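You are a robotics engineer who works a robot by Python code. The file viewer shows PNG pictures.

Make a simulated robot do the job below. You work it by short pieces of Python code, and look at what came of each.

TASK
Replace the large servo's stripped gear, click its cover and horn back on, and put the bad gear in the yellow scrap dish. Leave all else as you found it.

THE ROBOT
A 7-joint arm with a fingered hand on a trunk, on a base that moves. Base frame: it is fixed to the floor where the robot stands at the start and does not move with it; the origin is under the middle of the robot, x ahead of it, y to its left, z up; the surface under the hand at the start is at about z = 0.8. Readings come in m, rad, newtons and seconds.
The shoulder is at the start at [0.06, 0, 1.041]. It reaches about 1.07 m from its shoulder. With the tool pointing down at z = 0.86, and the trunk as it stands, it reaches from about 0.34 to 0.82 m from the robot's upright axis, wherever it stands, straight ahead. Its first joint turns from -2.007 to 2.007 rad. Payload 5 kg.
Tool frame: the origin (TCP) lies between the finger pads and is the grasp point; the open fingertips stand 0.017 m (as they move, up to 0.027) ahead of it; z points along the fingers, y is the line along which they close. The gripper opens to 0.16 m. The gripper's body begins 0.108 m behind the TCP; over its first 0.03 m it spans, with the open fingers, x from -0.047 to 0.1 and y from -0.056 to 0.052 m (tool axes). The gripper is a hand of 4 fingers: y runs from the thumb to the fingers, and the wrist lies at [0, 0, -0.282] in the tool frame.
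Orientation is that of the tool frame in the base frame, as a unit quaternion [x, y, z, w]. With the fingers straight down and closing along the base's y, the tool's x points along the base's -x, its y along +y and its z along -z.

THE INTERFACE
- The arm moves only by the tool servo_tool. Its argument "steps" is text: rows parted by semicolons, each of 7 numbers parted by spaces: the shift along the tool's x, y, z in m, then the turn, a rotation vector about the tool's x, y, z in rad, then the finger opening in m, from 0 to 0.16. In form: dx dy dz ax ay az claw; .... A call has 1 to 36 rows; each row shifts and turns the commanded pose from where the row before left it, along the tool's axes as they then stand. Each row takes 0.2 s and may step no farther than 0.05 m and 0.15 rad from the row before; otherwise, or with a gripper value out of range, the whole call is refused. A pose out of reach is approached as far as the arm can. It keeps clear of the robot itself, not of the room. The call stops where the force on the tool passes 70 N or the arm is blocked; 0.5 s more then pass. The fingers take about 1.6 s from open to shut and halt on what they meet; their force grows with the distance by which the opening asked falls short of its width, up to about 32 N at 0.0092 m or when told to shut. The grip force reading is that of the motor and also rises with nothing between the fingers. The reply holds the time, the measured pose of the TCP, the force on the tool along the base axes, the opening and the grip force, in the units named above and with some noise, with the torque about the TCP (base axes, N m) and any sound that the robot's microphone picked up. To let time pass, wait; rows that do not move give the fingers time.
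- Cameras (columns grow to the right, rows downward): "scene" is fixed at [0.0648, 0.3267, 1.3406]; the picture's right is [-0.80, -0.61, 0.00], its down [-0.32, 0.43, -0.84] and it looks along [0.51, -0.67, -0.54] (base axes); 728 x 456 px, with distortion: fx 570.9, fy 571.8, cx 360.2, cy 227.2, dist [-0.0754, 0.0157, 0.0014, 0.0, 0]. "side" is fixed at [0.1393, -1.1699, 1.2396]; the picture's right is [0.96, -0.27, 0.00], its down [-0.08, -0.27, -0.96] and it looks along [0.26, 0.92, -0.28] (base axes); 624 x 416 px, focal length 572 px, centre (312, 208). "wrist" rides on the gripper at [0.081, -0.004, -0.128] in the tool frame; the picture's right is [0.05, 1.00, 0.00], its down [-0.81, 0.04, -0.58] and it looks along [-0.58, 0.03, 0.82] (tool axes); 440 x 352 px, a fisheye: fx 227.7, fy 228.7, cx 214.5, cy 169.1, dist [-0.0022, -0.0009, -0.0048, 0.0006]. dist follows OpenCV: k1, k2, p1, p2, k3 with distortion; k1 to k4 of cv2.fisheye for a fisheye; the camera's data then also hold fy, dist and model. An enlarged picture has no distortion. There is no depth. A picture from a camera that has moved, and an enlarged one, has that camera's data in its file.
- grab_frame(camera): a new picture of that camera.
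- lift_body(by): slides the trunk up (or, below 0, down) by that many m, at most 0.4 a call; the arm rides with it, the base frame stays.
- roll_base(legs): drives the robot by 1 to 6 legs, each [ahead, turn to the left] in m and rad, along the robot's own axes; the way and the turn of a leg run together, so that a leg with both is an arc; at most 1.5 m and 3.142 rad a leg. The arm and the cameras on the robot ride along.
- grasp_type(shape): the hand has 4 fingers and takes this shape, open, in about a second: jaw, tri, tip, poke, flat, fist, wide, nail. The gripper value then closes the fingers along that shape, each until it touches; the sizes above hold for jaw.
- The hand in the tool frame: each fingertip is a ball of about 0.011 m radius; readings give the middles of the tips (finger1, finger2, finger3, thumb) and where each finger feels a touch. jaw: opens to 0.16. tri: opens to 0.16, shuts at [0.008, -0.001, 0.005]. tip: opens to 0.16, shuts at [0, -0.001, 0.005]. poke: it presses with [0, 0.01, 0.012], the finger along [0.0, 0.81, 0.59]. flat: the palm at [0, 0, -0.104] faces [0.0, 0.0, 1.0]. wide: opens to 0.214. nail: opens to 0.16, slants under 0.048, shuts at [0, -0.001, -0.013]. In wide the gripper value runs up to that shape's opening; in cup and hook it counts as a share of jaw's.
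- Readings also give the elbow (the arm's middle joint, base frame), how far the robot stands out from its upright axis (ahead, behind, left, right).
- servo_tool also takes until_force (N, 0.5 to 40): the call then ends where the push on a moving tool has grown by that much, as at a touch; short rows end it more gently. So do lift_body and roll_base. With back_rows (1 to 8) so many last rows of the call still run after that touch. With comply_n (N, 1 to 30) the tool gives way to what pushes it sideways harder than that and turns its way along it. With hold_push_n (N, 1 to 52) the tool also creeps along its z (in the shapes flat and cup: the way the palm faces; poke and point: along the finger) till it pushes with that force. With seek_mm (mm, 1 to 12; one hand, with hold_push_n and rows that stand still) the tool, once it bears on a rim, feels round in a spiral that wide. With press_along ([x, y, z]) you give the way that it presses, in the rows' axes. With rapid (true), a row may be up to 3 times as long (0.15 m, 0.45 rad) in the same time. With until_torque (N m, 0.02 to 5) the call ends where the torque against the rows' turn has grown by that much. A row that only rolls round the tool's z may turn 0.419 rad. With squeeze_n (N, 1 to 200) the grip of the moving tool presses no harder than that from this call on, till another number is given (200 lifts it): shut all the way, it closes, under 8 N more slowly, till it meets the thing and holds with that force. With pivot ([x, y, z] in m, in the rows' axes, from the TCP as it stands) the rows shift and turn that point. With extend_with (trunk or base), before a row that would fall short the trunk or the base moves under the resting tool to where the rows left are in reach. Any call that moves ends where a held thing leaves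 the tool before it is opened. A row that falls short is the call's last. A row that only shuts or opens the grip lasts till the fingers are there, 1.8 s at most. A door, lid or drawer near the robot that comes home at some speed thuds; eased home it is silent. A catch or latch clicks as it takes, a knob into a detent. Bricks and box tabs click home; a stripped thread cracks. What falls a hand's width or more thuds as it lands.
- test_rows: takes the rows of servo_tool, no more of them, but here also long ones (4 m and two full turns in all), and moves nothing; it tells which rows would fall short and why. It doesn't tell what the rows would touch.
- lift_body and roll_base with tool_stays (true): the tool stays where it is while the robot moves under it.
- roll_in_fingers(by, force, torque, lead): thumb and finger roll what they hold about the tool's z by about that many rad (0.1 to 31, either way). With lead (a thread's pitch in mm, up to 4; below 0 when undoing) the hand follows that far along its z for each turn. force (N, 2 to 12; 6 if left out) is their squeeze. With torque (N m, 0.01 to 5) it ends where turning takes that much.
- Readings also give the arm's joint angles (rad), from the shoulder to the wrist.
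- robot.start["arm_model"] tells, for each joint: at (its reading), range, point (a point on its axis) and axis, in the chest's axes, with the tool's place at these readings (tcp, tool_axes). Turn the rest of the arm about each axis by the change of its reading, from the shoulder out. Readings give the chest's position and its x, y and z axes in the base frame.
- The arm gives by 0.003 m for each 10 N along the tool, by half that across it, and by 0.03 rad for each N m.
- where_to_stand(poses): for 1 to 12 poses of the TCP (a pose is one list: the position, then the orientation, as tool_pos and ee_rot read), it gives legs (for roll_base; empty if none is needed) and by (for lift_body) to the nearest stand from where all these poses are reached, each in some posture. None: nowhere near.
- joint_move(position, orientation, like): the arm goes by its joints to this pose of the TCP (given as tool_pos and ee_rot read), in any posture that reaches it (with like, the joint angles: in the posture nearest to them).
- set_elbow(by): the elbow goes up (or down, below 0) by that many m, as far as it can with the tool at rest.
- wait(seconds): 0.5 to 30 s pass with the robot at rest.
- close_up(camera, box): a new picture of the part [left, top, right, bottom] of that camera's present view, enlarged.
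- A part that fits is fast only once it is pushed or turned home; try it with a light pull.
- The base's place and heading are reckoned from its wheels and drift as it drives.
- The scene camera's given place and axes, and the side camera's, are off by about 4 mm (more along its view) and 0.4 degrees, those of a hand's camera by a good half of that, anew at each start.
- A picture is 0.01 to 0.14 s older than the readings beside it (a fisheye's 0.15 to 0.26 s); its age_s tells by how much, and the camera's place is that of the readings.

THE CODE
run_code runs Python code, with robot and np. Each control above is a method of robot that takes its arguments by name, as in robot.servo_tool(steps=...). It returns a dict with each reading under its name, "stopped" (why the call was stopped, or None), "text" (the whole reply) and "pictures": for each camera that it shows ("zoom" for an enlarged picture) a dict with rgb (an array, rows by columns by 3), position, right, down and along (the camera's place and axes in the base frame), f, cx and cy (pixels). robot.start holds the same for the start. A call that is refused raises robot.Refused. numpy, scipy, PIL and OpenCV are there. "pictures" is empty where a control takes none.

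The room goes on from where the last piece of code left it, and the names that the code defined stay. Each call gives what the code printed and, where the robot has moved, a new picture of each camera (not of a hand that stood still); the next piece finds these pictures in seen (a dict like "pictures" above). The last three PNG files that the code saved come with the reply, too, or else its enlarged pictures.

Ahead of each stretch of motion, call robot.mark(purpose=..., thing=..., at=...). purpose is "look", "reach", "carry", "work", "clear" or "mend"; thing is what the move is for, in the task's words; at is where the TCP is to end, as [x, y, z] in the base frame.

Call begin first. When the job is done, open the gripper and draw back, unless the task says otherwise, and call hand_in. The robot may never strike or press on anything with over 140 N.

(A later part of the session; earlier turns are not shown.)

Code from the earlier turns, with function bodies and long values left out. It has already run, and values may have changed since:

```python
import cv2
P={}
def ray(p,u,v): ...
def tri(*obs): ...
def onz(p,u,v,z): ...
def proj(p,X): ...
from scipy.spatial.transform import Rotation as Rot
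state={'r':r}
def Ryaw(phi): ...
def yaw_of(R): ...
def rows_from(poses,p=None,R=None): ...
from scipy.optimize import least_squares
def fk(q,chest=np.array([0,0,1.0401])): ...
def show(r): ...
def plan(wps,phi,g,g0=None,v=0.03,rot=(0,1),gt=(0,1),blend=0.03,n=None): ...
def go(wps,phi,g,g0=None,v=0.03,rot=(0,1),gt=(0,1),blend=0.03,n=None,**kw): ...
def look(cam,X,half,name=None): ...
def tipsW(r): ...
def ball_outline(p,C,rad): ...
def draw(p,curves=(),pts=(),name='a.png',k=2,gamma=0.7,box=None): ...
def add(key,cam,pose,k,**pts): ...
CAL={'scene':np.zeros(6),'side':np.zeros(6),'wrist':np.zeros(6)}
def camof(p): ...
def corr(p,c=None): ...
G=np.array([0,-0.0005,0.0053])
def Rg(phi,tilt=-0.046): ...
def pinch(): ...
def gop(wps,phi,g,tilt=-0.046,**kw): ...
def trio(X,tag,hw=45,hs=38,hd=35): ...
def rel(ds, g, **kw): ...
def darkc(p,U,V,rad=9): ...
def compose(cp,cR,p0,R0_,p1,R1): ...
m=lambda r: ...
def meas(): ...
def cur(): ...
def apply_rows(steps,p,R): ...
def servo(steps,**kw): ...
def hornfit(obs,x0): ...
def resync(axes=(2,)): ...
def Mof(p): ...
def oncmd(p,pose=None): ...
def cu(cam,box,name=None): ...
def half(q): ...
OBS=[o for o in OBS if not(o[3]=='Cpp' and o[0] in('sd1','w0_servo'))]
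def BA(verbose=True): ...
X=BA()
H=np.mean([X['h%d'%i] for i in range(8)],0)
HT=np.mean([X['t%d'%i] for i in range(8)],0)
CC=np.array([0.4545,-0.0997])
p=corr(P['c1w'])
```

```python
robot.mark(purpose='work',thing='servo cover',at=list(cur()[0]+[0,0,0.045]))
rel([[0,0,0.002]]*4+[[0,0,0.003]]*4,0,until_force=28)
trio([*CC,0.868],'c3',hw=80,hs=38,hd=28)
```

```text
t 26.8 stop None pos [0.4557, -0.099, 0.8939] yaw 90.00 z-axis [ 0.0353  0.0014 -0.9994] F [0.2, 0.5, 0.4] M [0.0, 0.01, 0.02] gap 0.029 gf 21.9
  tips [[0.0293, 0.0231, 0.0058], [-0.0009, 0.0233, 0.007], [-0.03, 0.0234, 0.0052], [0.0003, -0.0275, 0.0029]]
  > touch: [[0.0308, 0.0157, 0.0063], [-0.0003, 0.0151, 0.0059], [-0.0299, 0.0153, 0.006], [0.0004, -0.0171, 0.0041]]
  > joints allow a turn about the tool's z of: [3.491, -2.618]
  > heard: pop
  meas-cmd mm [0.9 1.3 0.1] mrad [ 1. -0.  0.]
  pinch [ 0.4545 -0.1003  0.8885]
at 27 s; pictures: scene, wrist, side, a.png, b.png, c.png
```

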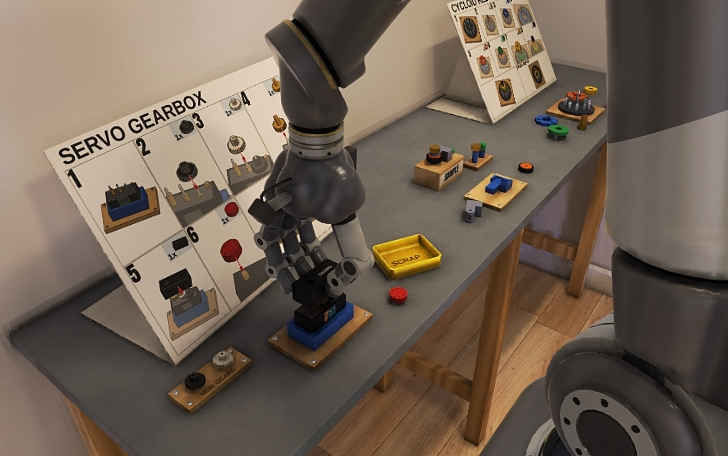

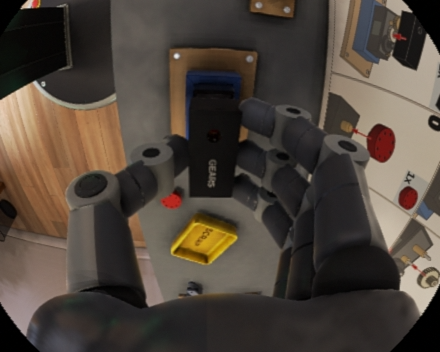

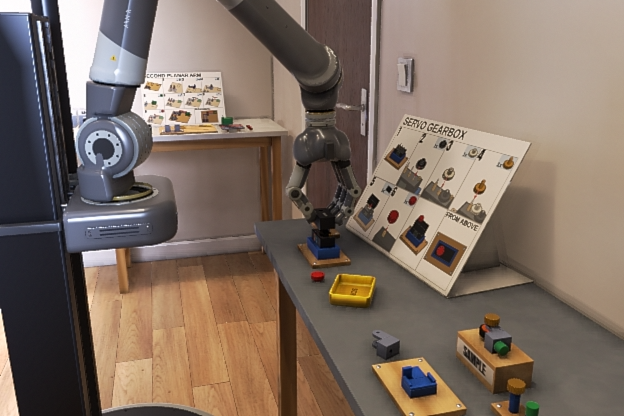

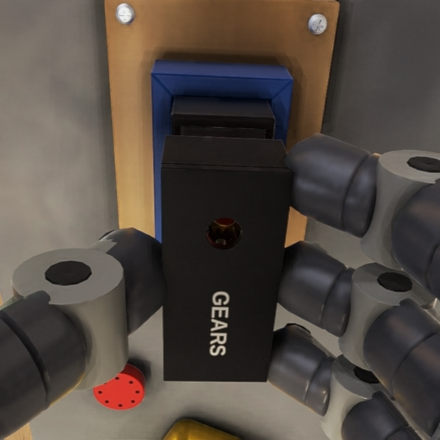

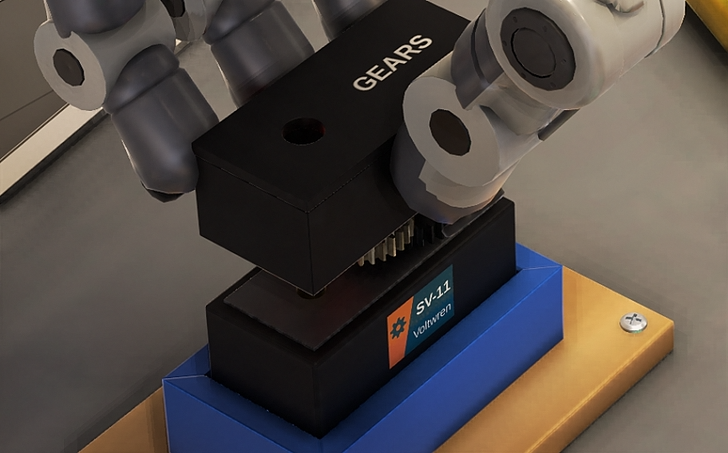

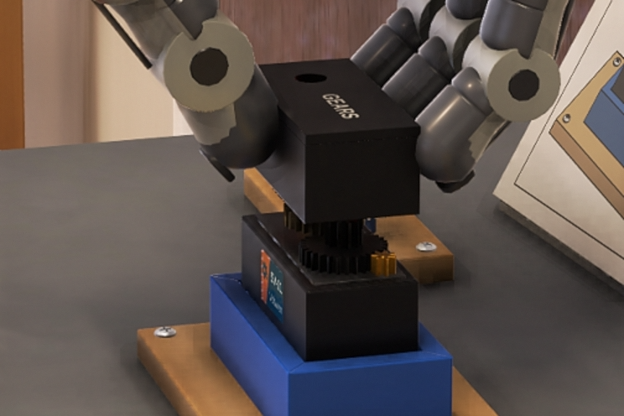

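```python
CP=np.array([0.405,0.014])
robot.mark(purpose='carry',thing='servo cover',at=[*CP,0.823])
gop([[0.4545,-0.1003,0.925],[*CP,0.915],[*CP,0.825]],90,0,tilt=-0.035,v=0.026,blend=0.016)
r=rel([[0,0,-0.0015]]*9,0,until_force=2.0)
resync()
P['g0s']=look('scene',[0.4545,-0.0997,0.862],38,'a.png');P['g0d']=look('side',[0.4545,-0.0997,0.865],24,'b.png');P['c4s']=look('scene',[*CP,0.815],45,'c.png')
```

```text
t 29.6 stop None pos [0.4036, 0.0163, 0.8286] yaw 90.00 z-axis [ 0.0353  0.0014 -0.9994] F [-0.9, -0.6, -0.4] M [0.03, -0.02, 0.02] gap 0.029 gf 22.4
  tips [[0.0293, 0.0231, 0.0058], [-0.0009, 0.0233, 0.007], [-0.03, 0.0234, 0.0052], [0.0003, -0.0275, 0.0029]]
  > touch: [[0.0303, 0.0145, 0.0061], [-0.0001, 0.0147, 0.0064], [-0.0301, 0.0147, 0.0058], [-0.0001, -0.0163, 0.0044]]
  > joints allow a turn about the tool's z of: [3.142, -3.665]
  meas-cmd mm [-1.7  2.3 -1.7] mrad [ 1. -0.  0.]
  pinch [0.405 0.014 0.825]
t 31.4 stop stopped in row 7: the force on the tool changed by as much as was asked; the commanded pose now lies on the row's line, as far along as the tool got pos [0.406, 0.0156, 0.8237] yaw 90.00 z-axis [ 0.0353  0.0014 -0.9994] F [-0.6, 0.7, 1.1] M [0.02, -0.05, 0.0] gap 0.029 gf 21.9
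  tips [[0.0293, 0.0231, 0.0058], [-0.0009, 0.0233, 0.007], [-0.03, 0.0234, 0.0052], [0.0003, -0.0275, 0.0029]]
  > touch: [[0.0305, 0.0151, 0.0062], [-0.001, 0.0147, 0.006], [-0.0301, 0.0155, 0.0063], [0.0006, -0.0174, 0.0042]]
  > joints allow a turn about the tool's z of: [5.061, -3.665]
  > stopped in row 7: the force on the tool changed by as much as was asked; the commanded pose now lies on the row's line, as far along as the tool got
  !! command pose needs resync
  meas-cmd mm [0.7 1.6 6.9] mrad [ 1. -0.  0.]
  pinch [0.405  0.014  0.8115]
  resync pinch [0.405  0.014  0.8184]
at 31 s; pictures: scene, wrist, side, a.png, b.png, c.png
```

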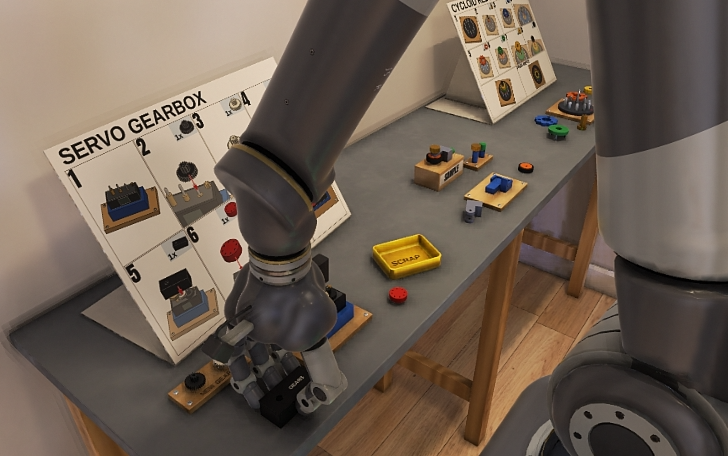

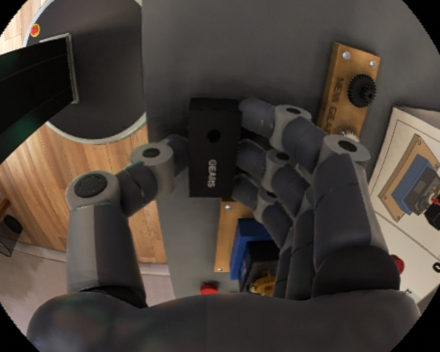

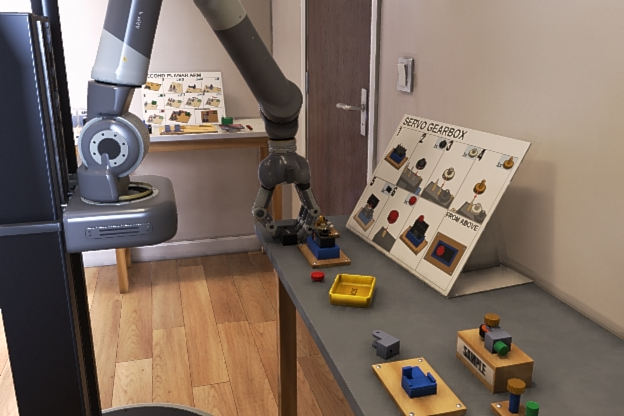

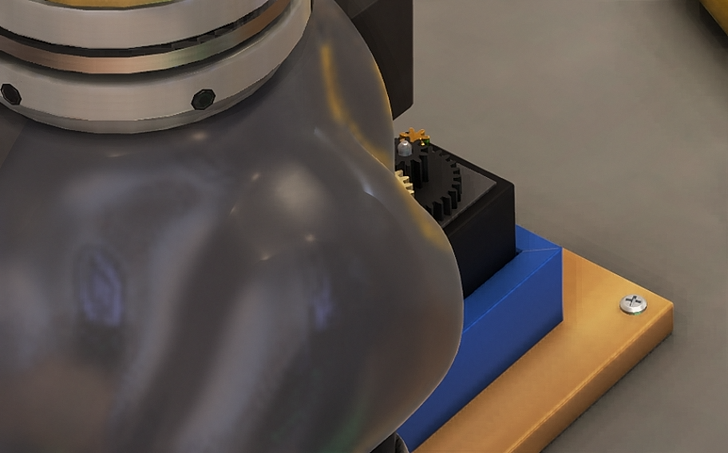

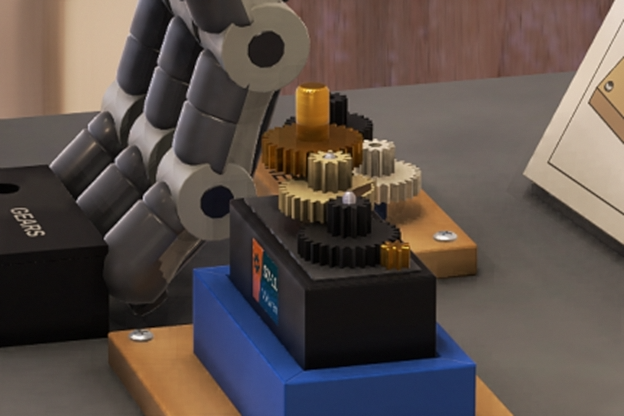

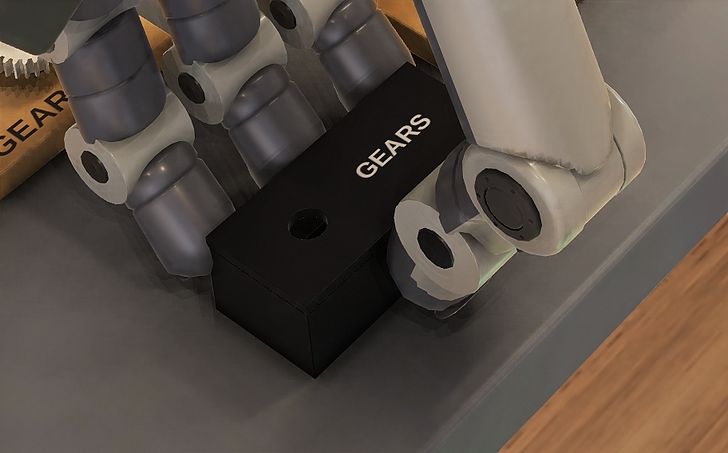

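```python
state['cover_place']=cur()
robot.mark(purpose='clear',thing='servo cover',at=[0.42,-0.01,0.92])
rel([[0,0,0]]*4,[0.030,0.034,0.039,0.045])
robot.mark(purpose='reach',thing='gold output gear',at=[0.4545,-0.0824,0.885])
gop([[*CP,0.895],[0.4545,-0.0824,0.94]],90,0.06,g0=0.045,gt=(0.3,1),v=0.03)
r=robot.grasp_type(shape='tip');state['r']=r;show(r)
P['g1w']=look('wrist',[0.4545,-0.103,0.862],40,'a.png');P['g1s']=look('scene',[0.4545,-0.0997,0.864],30,'b.png');P['g1d']=look('side',[0.4545,-0.0997,0.865],22,'c.png')
draw(P['g1w'],name='a.png',gamma=0.7);draw(P['g1s'],name='b.png',gamma=0.7);draw(P['g1d'],name='c.png',gamma=0.7)
```

```text
t 32.9 stop None pos [0.4059, 0.0156, 0.8234] yaw 90.00 z-axis [ 0.0353  0.0014 -0.9994] F [0.1, -0.2, -0.1] M [0.03, 0.02, -0.02] gap 0.0447 gf 0.0
  tips [[0.0302, 0.0336, 0.006], [0.0006, 0.0334, 0.006], [-0.0297, 0.0327, 0.0066], [-0.0005, -0.0342, 0.0034]]
  > mean force: [0.24, -0.11, 0.47]
  > joints allow a turn about the tool's z of: [5.061, -3.665]
  meas-cmd mm [ 0.6  1.6 -0.3] mrad [ 1. -0.  0.]
  pinch [0.405  0.014  0.8184]
t 35.1 stop None pos [0.4556, -0.0818, 0.9445] yaw 90.17 z-axis [ 0.041   0.0042 -0.9992] F [-1.1, -1.2, 0.5] M [0.0, 0.0, -0.03] gap 0.0594 gf 0.0
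  tips [[0.0307, 0.0398, 0.0066], [-0.0004, 0.0397, 0.006], [-0.0296, 0.0398, 0.005], [0.0002, -0.0423, 0.0039]]
  > joints allow a turn about the tool's z of: [3.491, -2.443]
  meas-cmd mm [ 0.8  0.6 -0.8] mrad [ 4.  5. -3.]
  pinch [ 0.4545 -0.0824  0.94  ]
t 36.0 stop None pos [0.4554, -0.0813, 0.9444] yaw 90.00 z-axis [ 0.0452  0.     -0.999 ] F [0.2, 0.2, 0.7] M [-0.01, -0.01, -0.01] gap 0.1599 gf 0.0
  tips [[0.0298, 0.1197, -0.011], [0.0005, 0.0897, 0.0064], [-0.0303, 0.1192, -0.0103], [0.0001, -0.0888, 0.0056]]
at 36 s; pictures: scene, wrist, side, a.png, b.png, c.png
```

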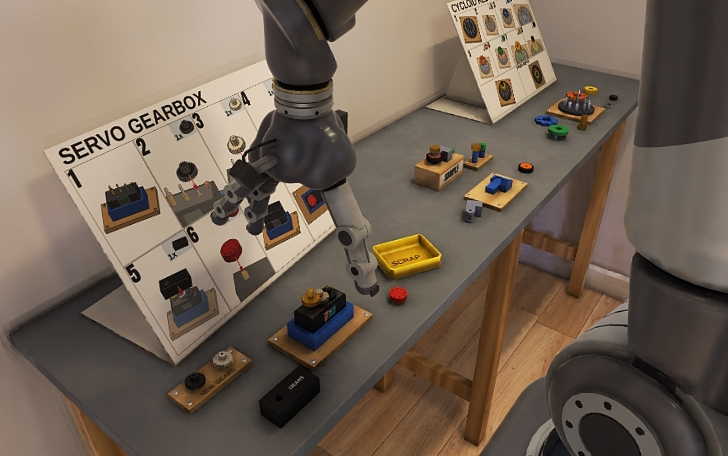

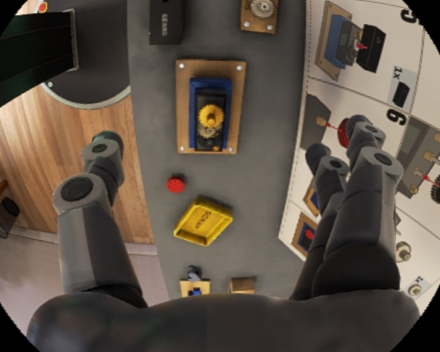

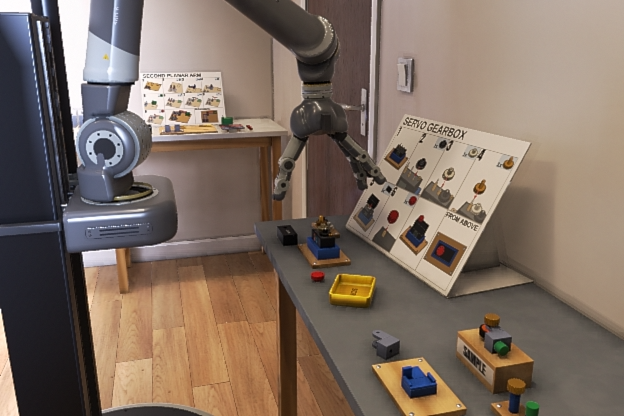

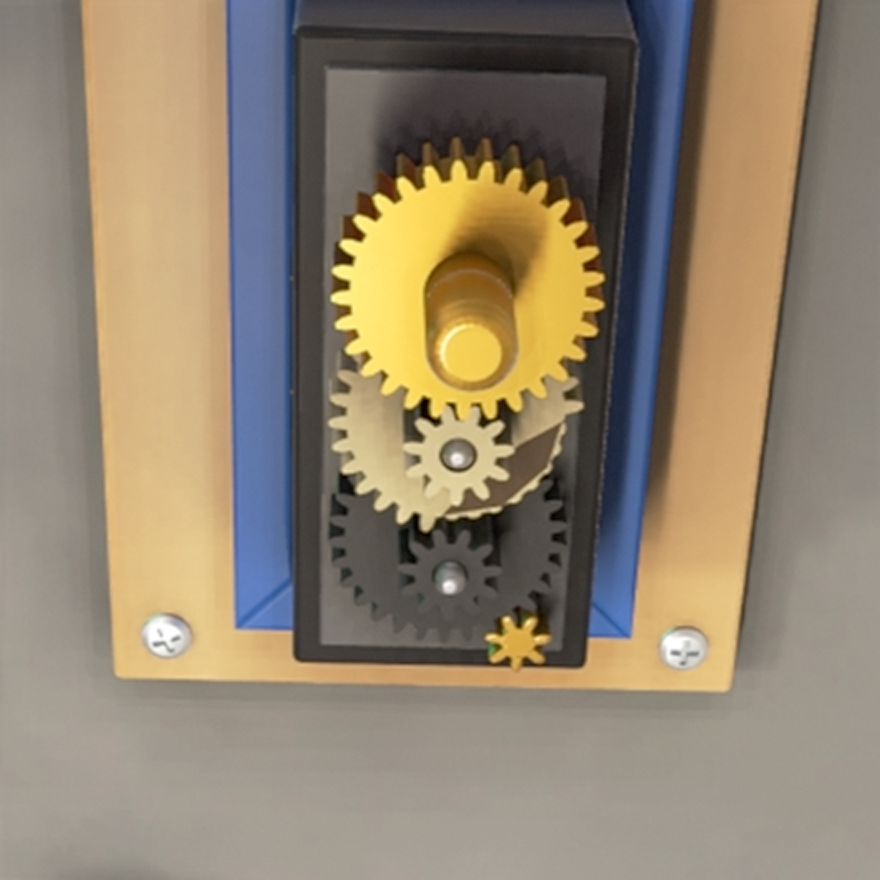

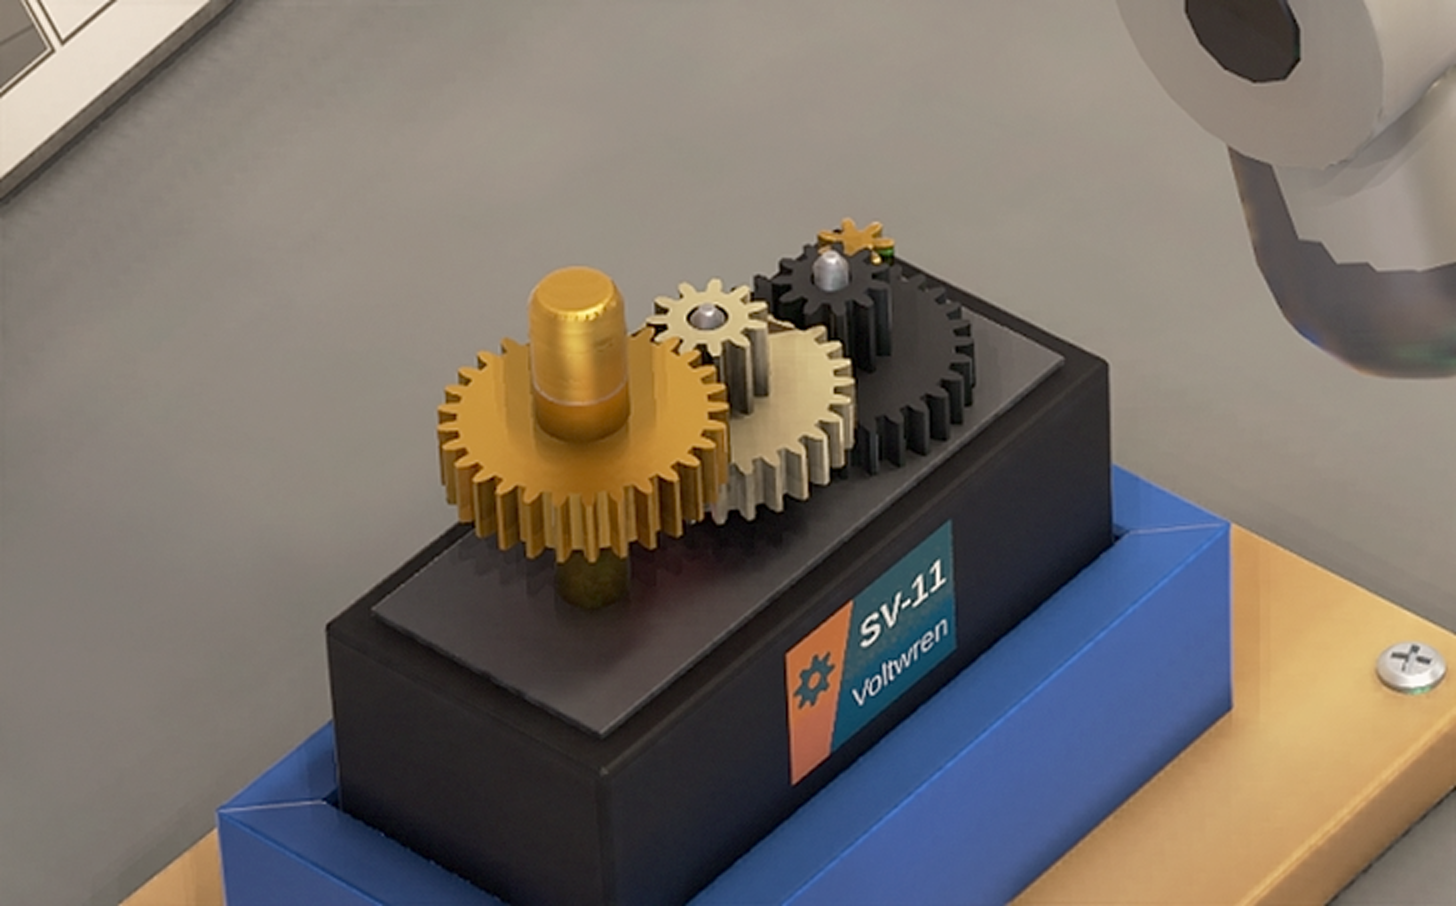

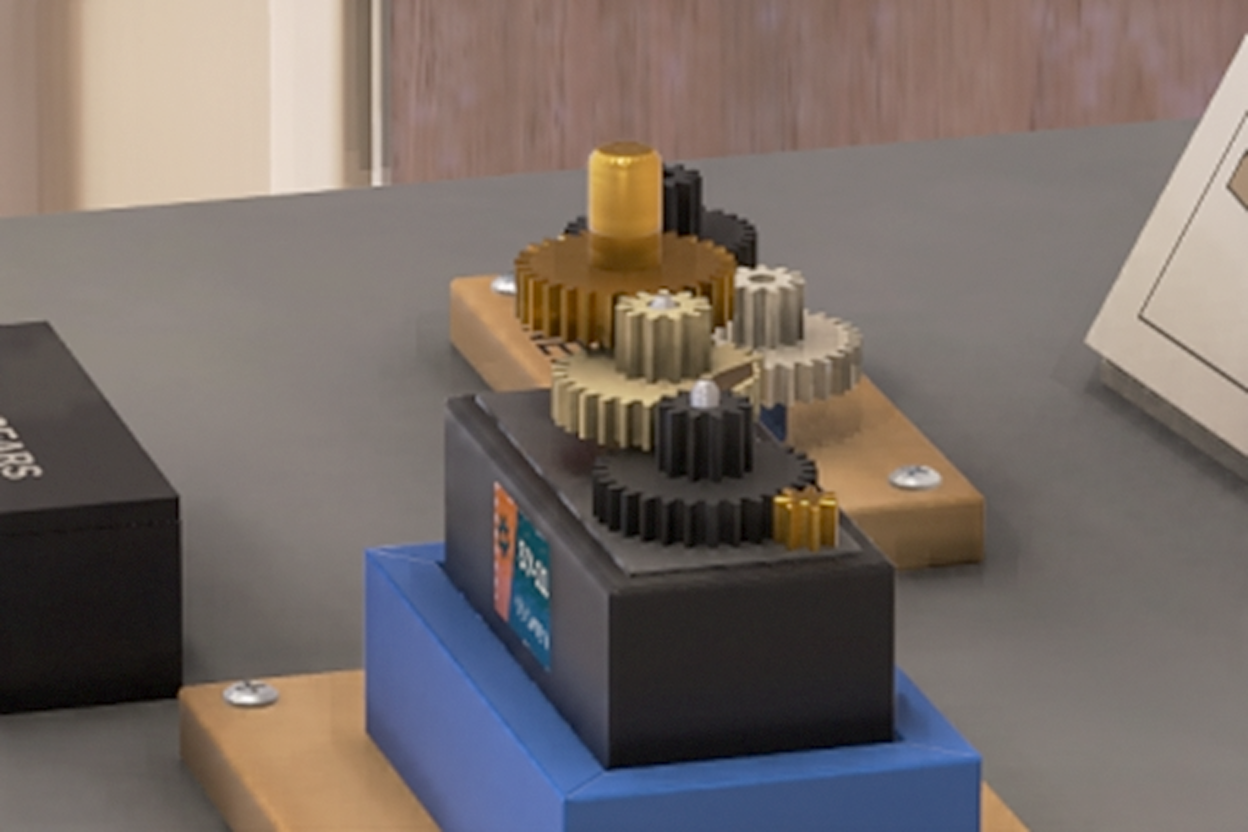

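```python
def pnp(obs,prior=(0.001,0.003)):
    # obs: (pic, X, (u,v)); returns pose error (camera axes) common to the pics
    def f(e):
        return np.r_[np.concatenate([(proj(corr(p,CAL['wrist']+e),Xw)-np.array(uv))/0.5 for p,Xw,uv in obs]),e[:3]/prior[0],e[3:]/prior[1]]
    s=least_squares(f,np.zeros(6),x_scale=0.001);print('pnp',(s.x*1000).round(1),'res',(s.fun[:-6]*0.5).round(1));return s.x
def screwc(p,Xw,rad=0.0045):
    u,v=proj(corr(p),Xw);D=(Xw-p['position'])@p['along'];R_=int(p['f']*rad/D*1.5)+3
    u0,v0=int(round(u)),int(round(v));Hh,Ww=p['rgb'].shape[:2]
    if u0<R_ or v0<R_ or u0+R_>=Ww or v0+R_>=Hh:return None
    w=p['rgb'][v0-R_:v0+R_+1,u0-R_:u0+R_+1].astype(float)
    mk=((w[...,2]+8)/(w[...,0]+8)>0.78).astype(np.uint8)
    mk=cv2.morphologyEx(mk,cv2.MORPH_CLOSE,np.ones((3,3),np.uint8))
    n,lab,st,ce=cv2.connectedComponentsWithStats(mk)
    if n<2:return None
    i=1+np.argmin(np.linalg.norm(ce[1:]-R_,axis=1)+1000*(st[1:,4]<0.3*np.pi*(p['f']*0.003/D)**2))
    if st[i,0]==0 or st[i,1]==0 or st[i,0]+st[i,2]==2*R_+1 or st[i,1]+st[i,3]==2*R_+1:return None
    return (u0-R_+ce[i,0],v0-R_+ce[i,1])
def wristfix(names=('Smm','Spm','Smp','Spp','Rmm','Rpm','Rmp','Rpp'),extra=()):
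    f=oncmd({**robot.grab_frame(camera='wrist')['pictures']['wrist'],'tool':cur()});obs=[];used=[]
    for n in names:
        u,v=proj(corr(f),X[n])
        if not(8<u<432 and 8<v<344):continue
        u=np.clip(u,36,404);v=np.clip(v,36,316)
        p=cu('wrist',[u-36,v-36,u+36,v+36]);c=screwc(p,X[n])
        if c is not None:obs.append((p,X[n]-[0,0,0.0004],c));used.append(n)
    print(used);e=pnp(obs+list(extra))
    p=obs[0][0];a=corr(p);b=corr(p,CAL['wrist']+e)
    Ma,Mb=Mof(a),Mof(b);dR=Mb@Ma.T;pt=pinch();tp=b['position']+dR@(pt-a['position'])
    print('true pinch',tp.round(4),'minus cmd mm',((tp-pt)*1000).round(1),'rot mrad',(Rot.from_matrix(dR).as_rotvec()*1000).round(1))
    return e,tp
e,tp=wristfix()
w_,s_,d_=corr(P['g1w'],CAL['wrist']+e),corr(P['g1s']),corr(P['g1d'])
for n,a,b,c in (('wpin',(457,456),(707,314),(662,298)),('bpin',(450,579),(831,256),(705,382)),('gold',(471,352),(576,290),(625,149))):
    print(n,tri((w_,*half(a)),(s_,*half(b)),(d_,*half(c))))
def circ(p,c,r,n=70):return np.array([proj(p,np.array(c)+[r*np.cos(t),r*np.sin(t),0]) for t in np.linspace(0,2*np.pi,n)])
```

```text
['Smm', 'Spm', 'Smp', 'Spp', 'Rmm', 'Rpm']
pnp [-0.1 -1.3  1.8  0.4 -2.3  1.1] res [ 0.8  0.4 -0.9 -0.   0.  -0.4  0.3 -0.4 -0.3  0.5  0.1 -0.1]
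true pinch [ 0.4541 -0.0824  0.9377] minus cmd mm [-0.4  0.  -2.3] rot mrad [ 0.4  1.3 -2.2]
wpin (array([ 0.4545, -0.0985,  0.871 ]), [0.1, 0.1, 0.1])
bpin (array([ 0.4545, -0.1145,  0.8667]), [0.3, 0.4, 0.1])
gold (array([ 0.4547, -0.0828,  0.8834]), [0.1, 0.1, 0.0])
at 36 s; pictures: 149_zoom.png, 150_zoom.png, 151_zoom.png
```

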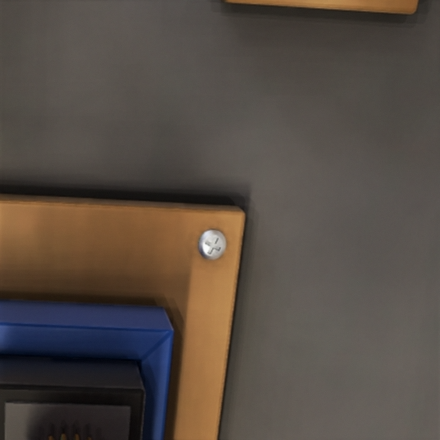

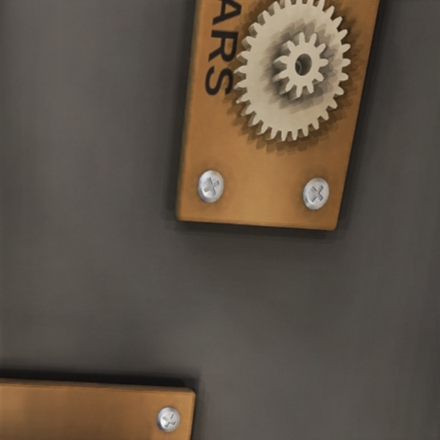

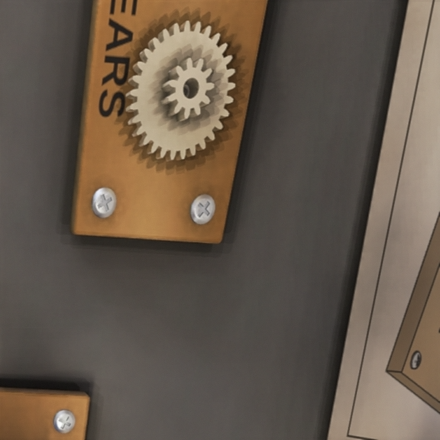

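```python
for key,pts in (('h3w',{0:(217,169),1:(264,189),3:(259,272),4:(212,287),5:(167,269),7:(168,186)}),('h4w',{0:(218,184),1:(265,203),3:(260,286),4:(213,301),5:(168,284),7:(169,201)}),('h5w',{0:(217,173),1:(264,192),3:(259,275),4:(213,290),5:(167,272),7:(168,190)})):
    p=corr(P[key]);x,rm=hornfit([(p,i,darkc(p,*q,10)) for i,q in pts.items()],p['tool'][0])
    tp_,tR_=p['tool'];print(key,'in tool',(tR_.inv().apply(x[:3]-tp_)*1000).round(2),'world',x.round(4),rm)
p=corr(P['h4s']);print('h4 scene',hornfit([(p,i,darkc(p,*q,7)) for i,q in {0:(318,178),1:(303,158),3:(346,124),4:(379,130),7:(353,184)}.items()],H))
GX=0.4545;GY=-0.0825;WY=-0.0985;BY=-0.1145
RW=np.array([0.505,0.0289])
cs=lambda p:[circ(p,[GX,GY,0.8705],0.0128),circ(p,[GX,GY,0.8645],0.0128),circ(p,[GX,WY,0.8635],0.0128),circ(p,[GX,WY,0.8585],0.0128),circ(p,[GX,WY,0.871],0.0055,30),circ(p,[*RW,0.8215],0.0128),circ(p,[*RW,0.8165],0.0128),circ(p,[*RW,0.829],0.0055,30)]
draw(s_,cs(s_),name='a.png');draw(d_,cs(d_),name='b.png')
P['r1s']=look('scene',[*RW,0.82],24);p=corr(P['r1s']);draw(p,cs(p),name='c.png')
```

```text
h3w in tool [ 2.91 -0.12 -0.82] world [ 0.4546 -0.0796  0.894  -0.051  -0.0389  0.0078] 0.015745325619688263
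h4w in tool [ 3.02  0.07 -0.81] world [ 0.4548 -0.0795  0.914  -0.0423 -0.0366  0.0074] 0.016238077479557873
h5w in tool [ 3.    0.05 -0.59] world [ 0.4104 -0.215   0.8199 -0.0424 -0.0116  0.0142] 0.011797227865178407
h4 scene (array([ 0.45092176, -0.07638196,  0.91498412, -0.04030713, -0.03828104,
        0.0094692 ]), np.float64(0.018709168564350922))
at 36 s; pictures: a.png, b.png, c.png
```

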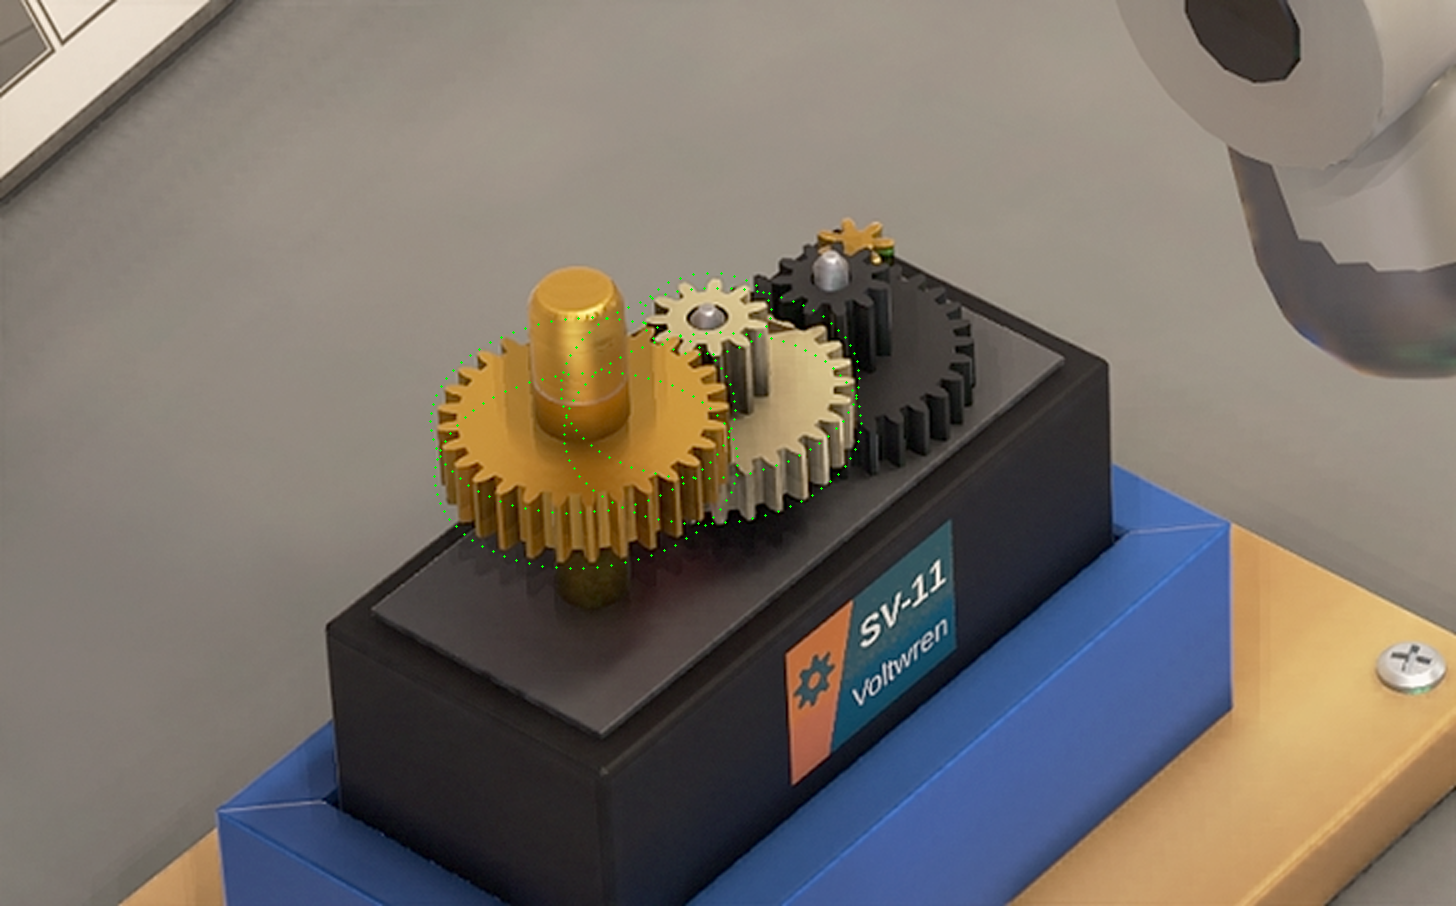

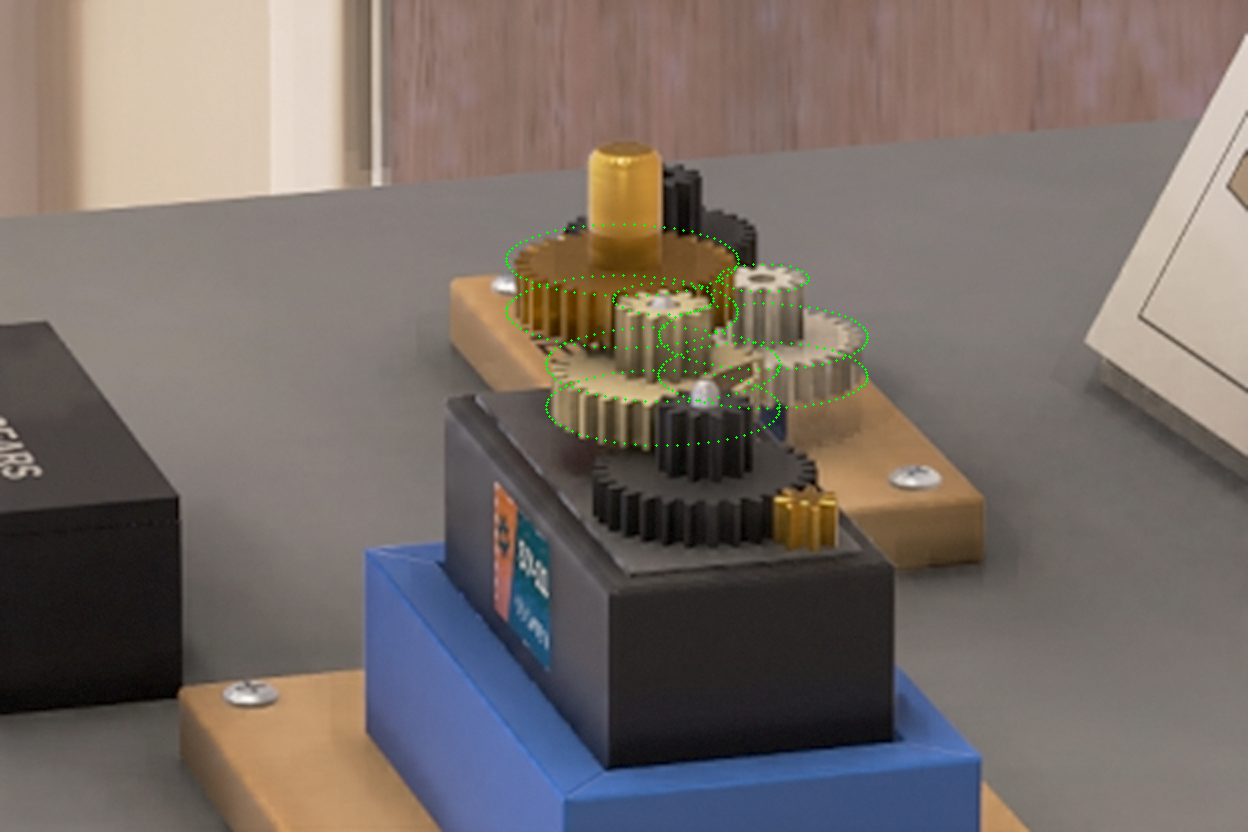

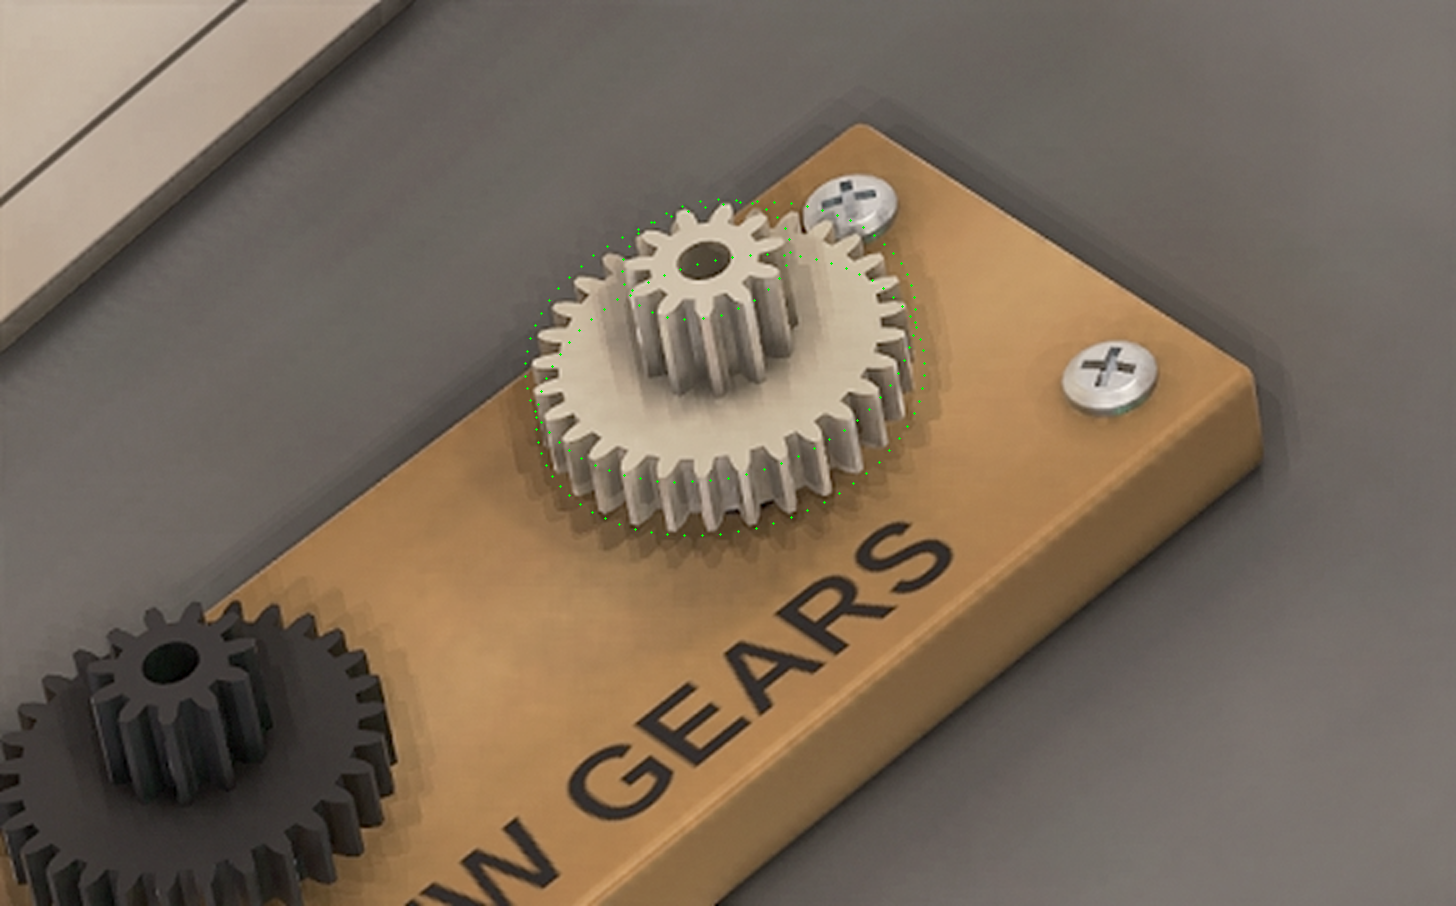

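```python
def shiftcmd(d):
    p,R=cur();state['cmd']=(p+np.array(d),R)
shiftcmd([0,0,-0.0015])
P['gold0']=(w_,s_,d_)
Q=Rg(90,-0.025)
poses=plan([np.array([GX,GY,0.8835])-Q.apply(G)],Q,0.02,g0=0.16,gt=(0,0.5),v=0.009)
servo(rows_from(poses))
e,tp=wristfix()
trio([GX,GY,0.875],'g2',hw=40,hs=30,hd=24)
```

```text
t 38.1 stop None pos [0.4553, -0.0809, 0.888] yaw 90.16 z-axis [ 0.0283  0.0028 -0.9996] F [0.6, 0.3, -0.2] M [0.02, -0.04, 0.0] gap 0.0544 gf 0.1
  tips [[0.0295, 0.1251, -0.015], [-0.0003, 0.0292, 0.007], [-0.0301, 0.1238, -0.0138], [-0.0003, -0.0481, 0.0032]]
  > joints allow a turn about the tool's z of: [3.491, -2.618]
  meas-cmd mm [ 0.4  1.6 -0.8] mrad [ 3. -3. -3.]
['Smm', 'Spm', 'Smp', 'Spp', 'Rmm', 'Rpm']
pnp [-0.4 -2.   1.4  2.2 -1.2  3.4] res [ 1.   0.1 -0.8  0.3 -0.4 -0.7  0.2 -0.2 -0.3  0.7  0.3 -0.2]
true pinch [ 0.4539 -0.0814  0.881 ] minus cmd mm [-0.6  1.1 -2.5] rot mrad [ 2.4 -0.9 -3.4]
at 39 s; pictures: scene, wrist, side, a.png, b.png, c.png
```

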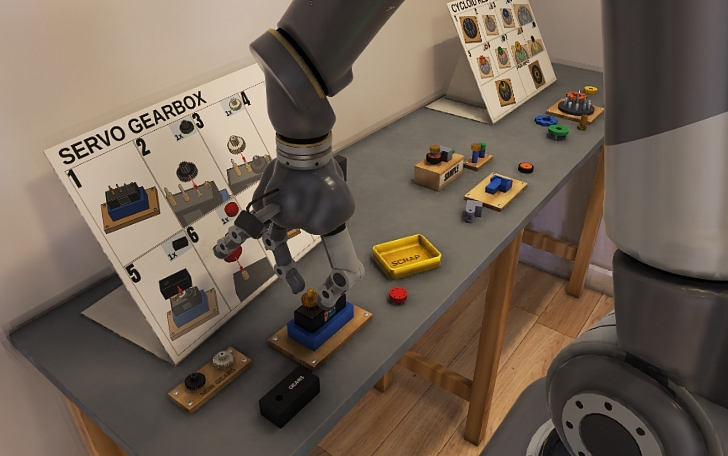

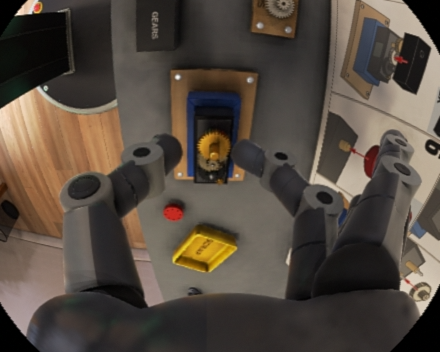

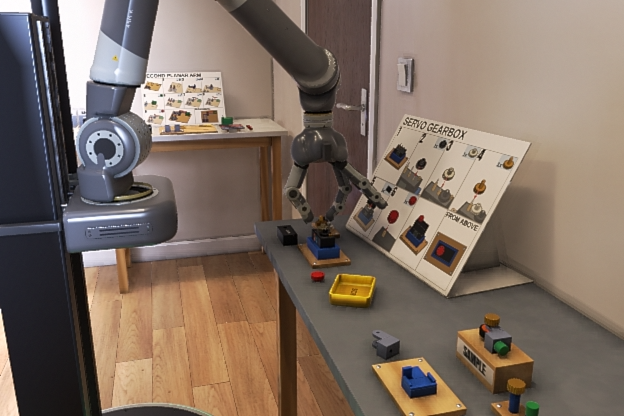

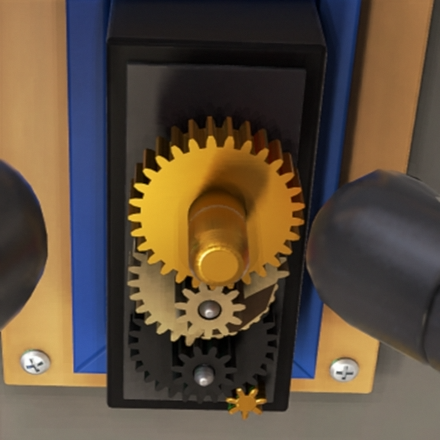

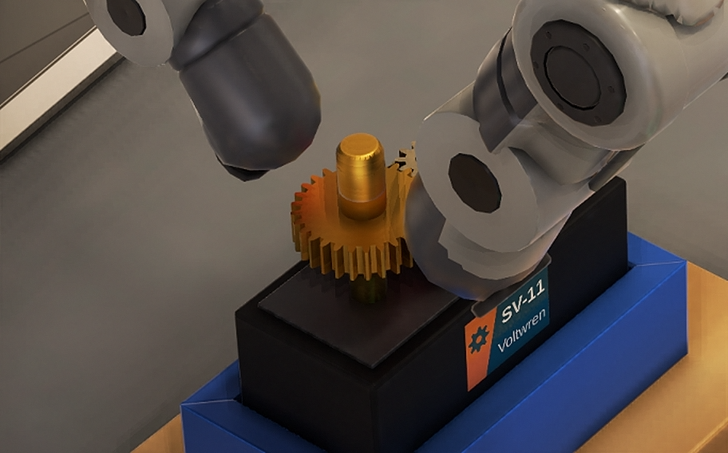

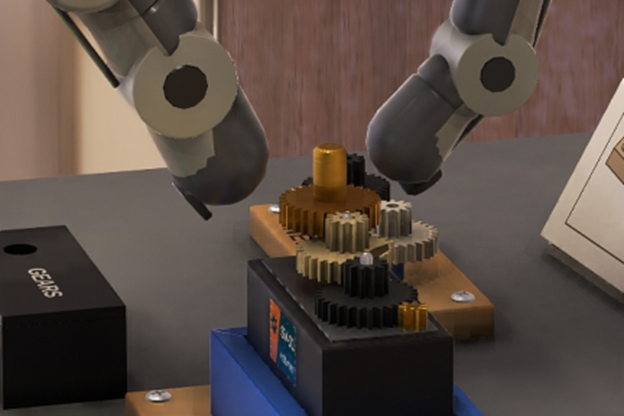

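```python
e,tp=wristfix()
trio([GX,GY,0.875],'g2',hw=40,hs=30,hd=24)
p=corr(P['g2w'],CAL['wrist']+e);print(proj(p,[0.4547,-0.0828,0.8834]),proj(p,tp),proj(p,[0.4545,-0.0985,0.871]))
p=corr(P['g2d']);print(proj(p,tp))
```

```text
['Smm', 'Spm', 'Smp', 'Spp', 'Rmm', 'Rpm']
pnp [-0.4 -2.   1.3  2.  -1.5  3. ] res [ 1.1  0.2 -0.8  0.2 -0.5 -0.7  0.2 -0.3 -0.2  0.8  0.3 -0.2]
true pinch [ 0.4539 -0.0814  0.8811] minus cmd mm [-0.6  1.1 -2.4] rot mrad [ 2.1 -0.5 -3.3]
[215.35227356 264.99304614] [209.62521151 246.1902824 ] [206.96812752 310.46764762]
[324.71762712 153.54499695]
at 39 s; pictures: a.png, b.png, c.png
```

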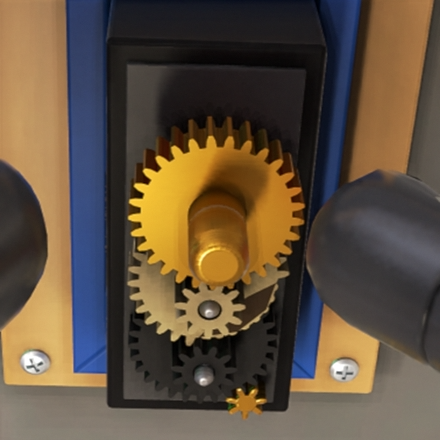

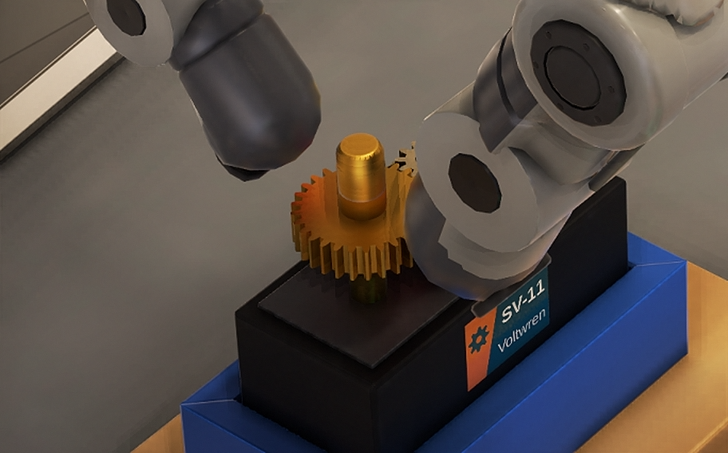

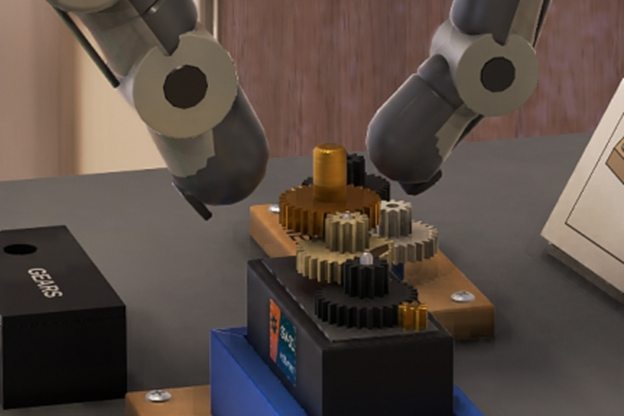

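```python
shiftcmd(tp-pinch())
d=np.array([0.4546,-0.0827,0.8798])-pinch()
rel([d/2,d/2,[0,0,0]],[0.015,0.015,0.015])
e,tp=wristfix()
trio([GX,GY,0.875],'g3',hw=40,hs=30,hd=24)
```

```text
t 39.8 stop None pos [0.4554, -0.0834, 0.8876] yaw 90.16 z-axis [ 0.0283  0.0028 -0.9996] F [0.4, 0.0, -0.8] M [-0.01, -0.01, -0.01] gap 0.0134 gf 0.0
  tips [[0.0295, 0.1251, -0.015], [-0.0004, 0.0178, 0.0061], [-0.0301, 0.1238, -0.0138], [-0.0005, -0.0197, 0.0035]]
  > joints allow a turn about the tool's z of: [3.491, -2.618]
  meas-cmd mm [ 0.4 -0.7  2.5] mrad [ 3. -3. -3.]
  pinch [ 0.4546 -0.0827  0.8798]
['Spm', 'Smp', 'Spp', 'Rmm', 'Rpm']
pnp [ 0.   0.7  0.5 -0.1 -1.8  3.7] res [-0.3 -0.  -0.1  0.1  0.2 -0.4 -0.3  0.7  0.5 -0.4]
true pinch [ 0.4544 -0.0836  0.8798] minus cmd mm [-0.2 -0.9  0. ] rot mrad [ 0.  -0.7 -4.1]
at 40 s; pictures: scene, wrist, side, a.png, b.png, c.png
```

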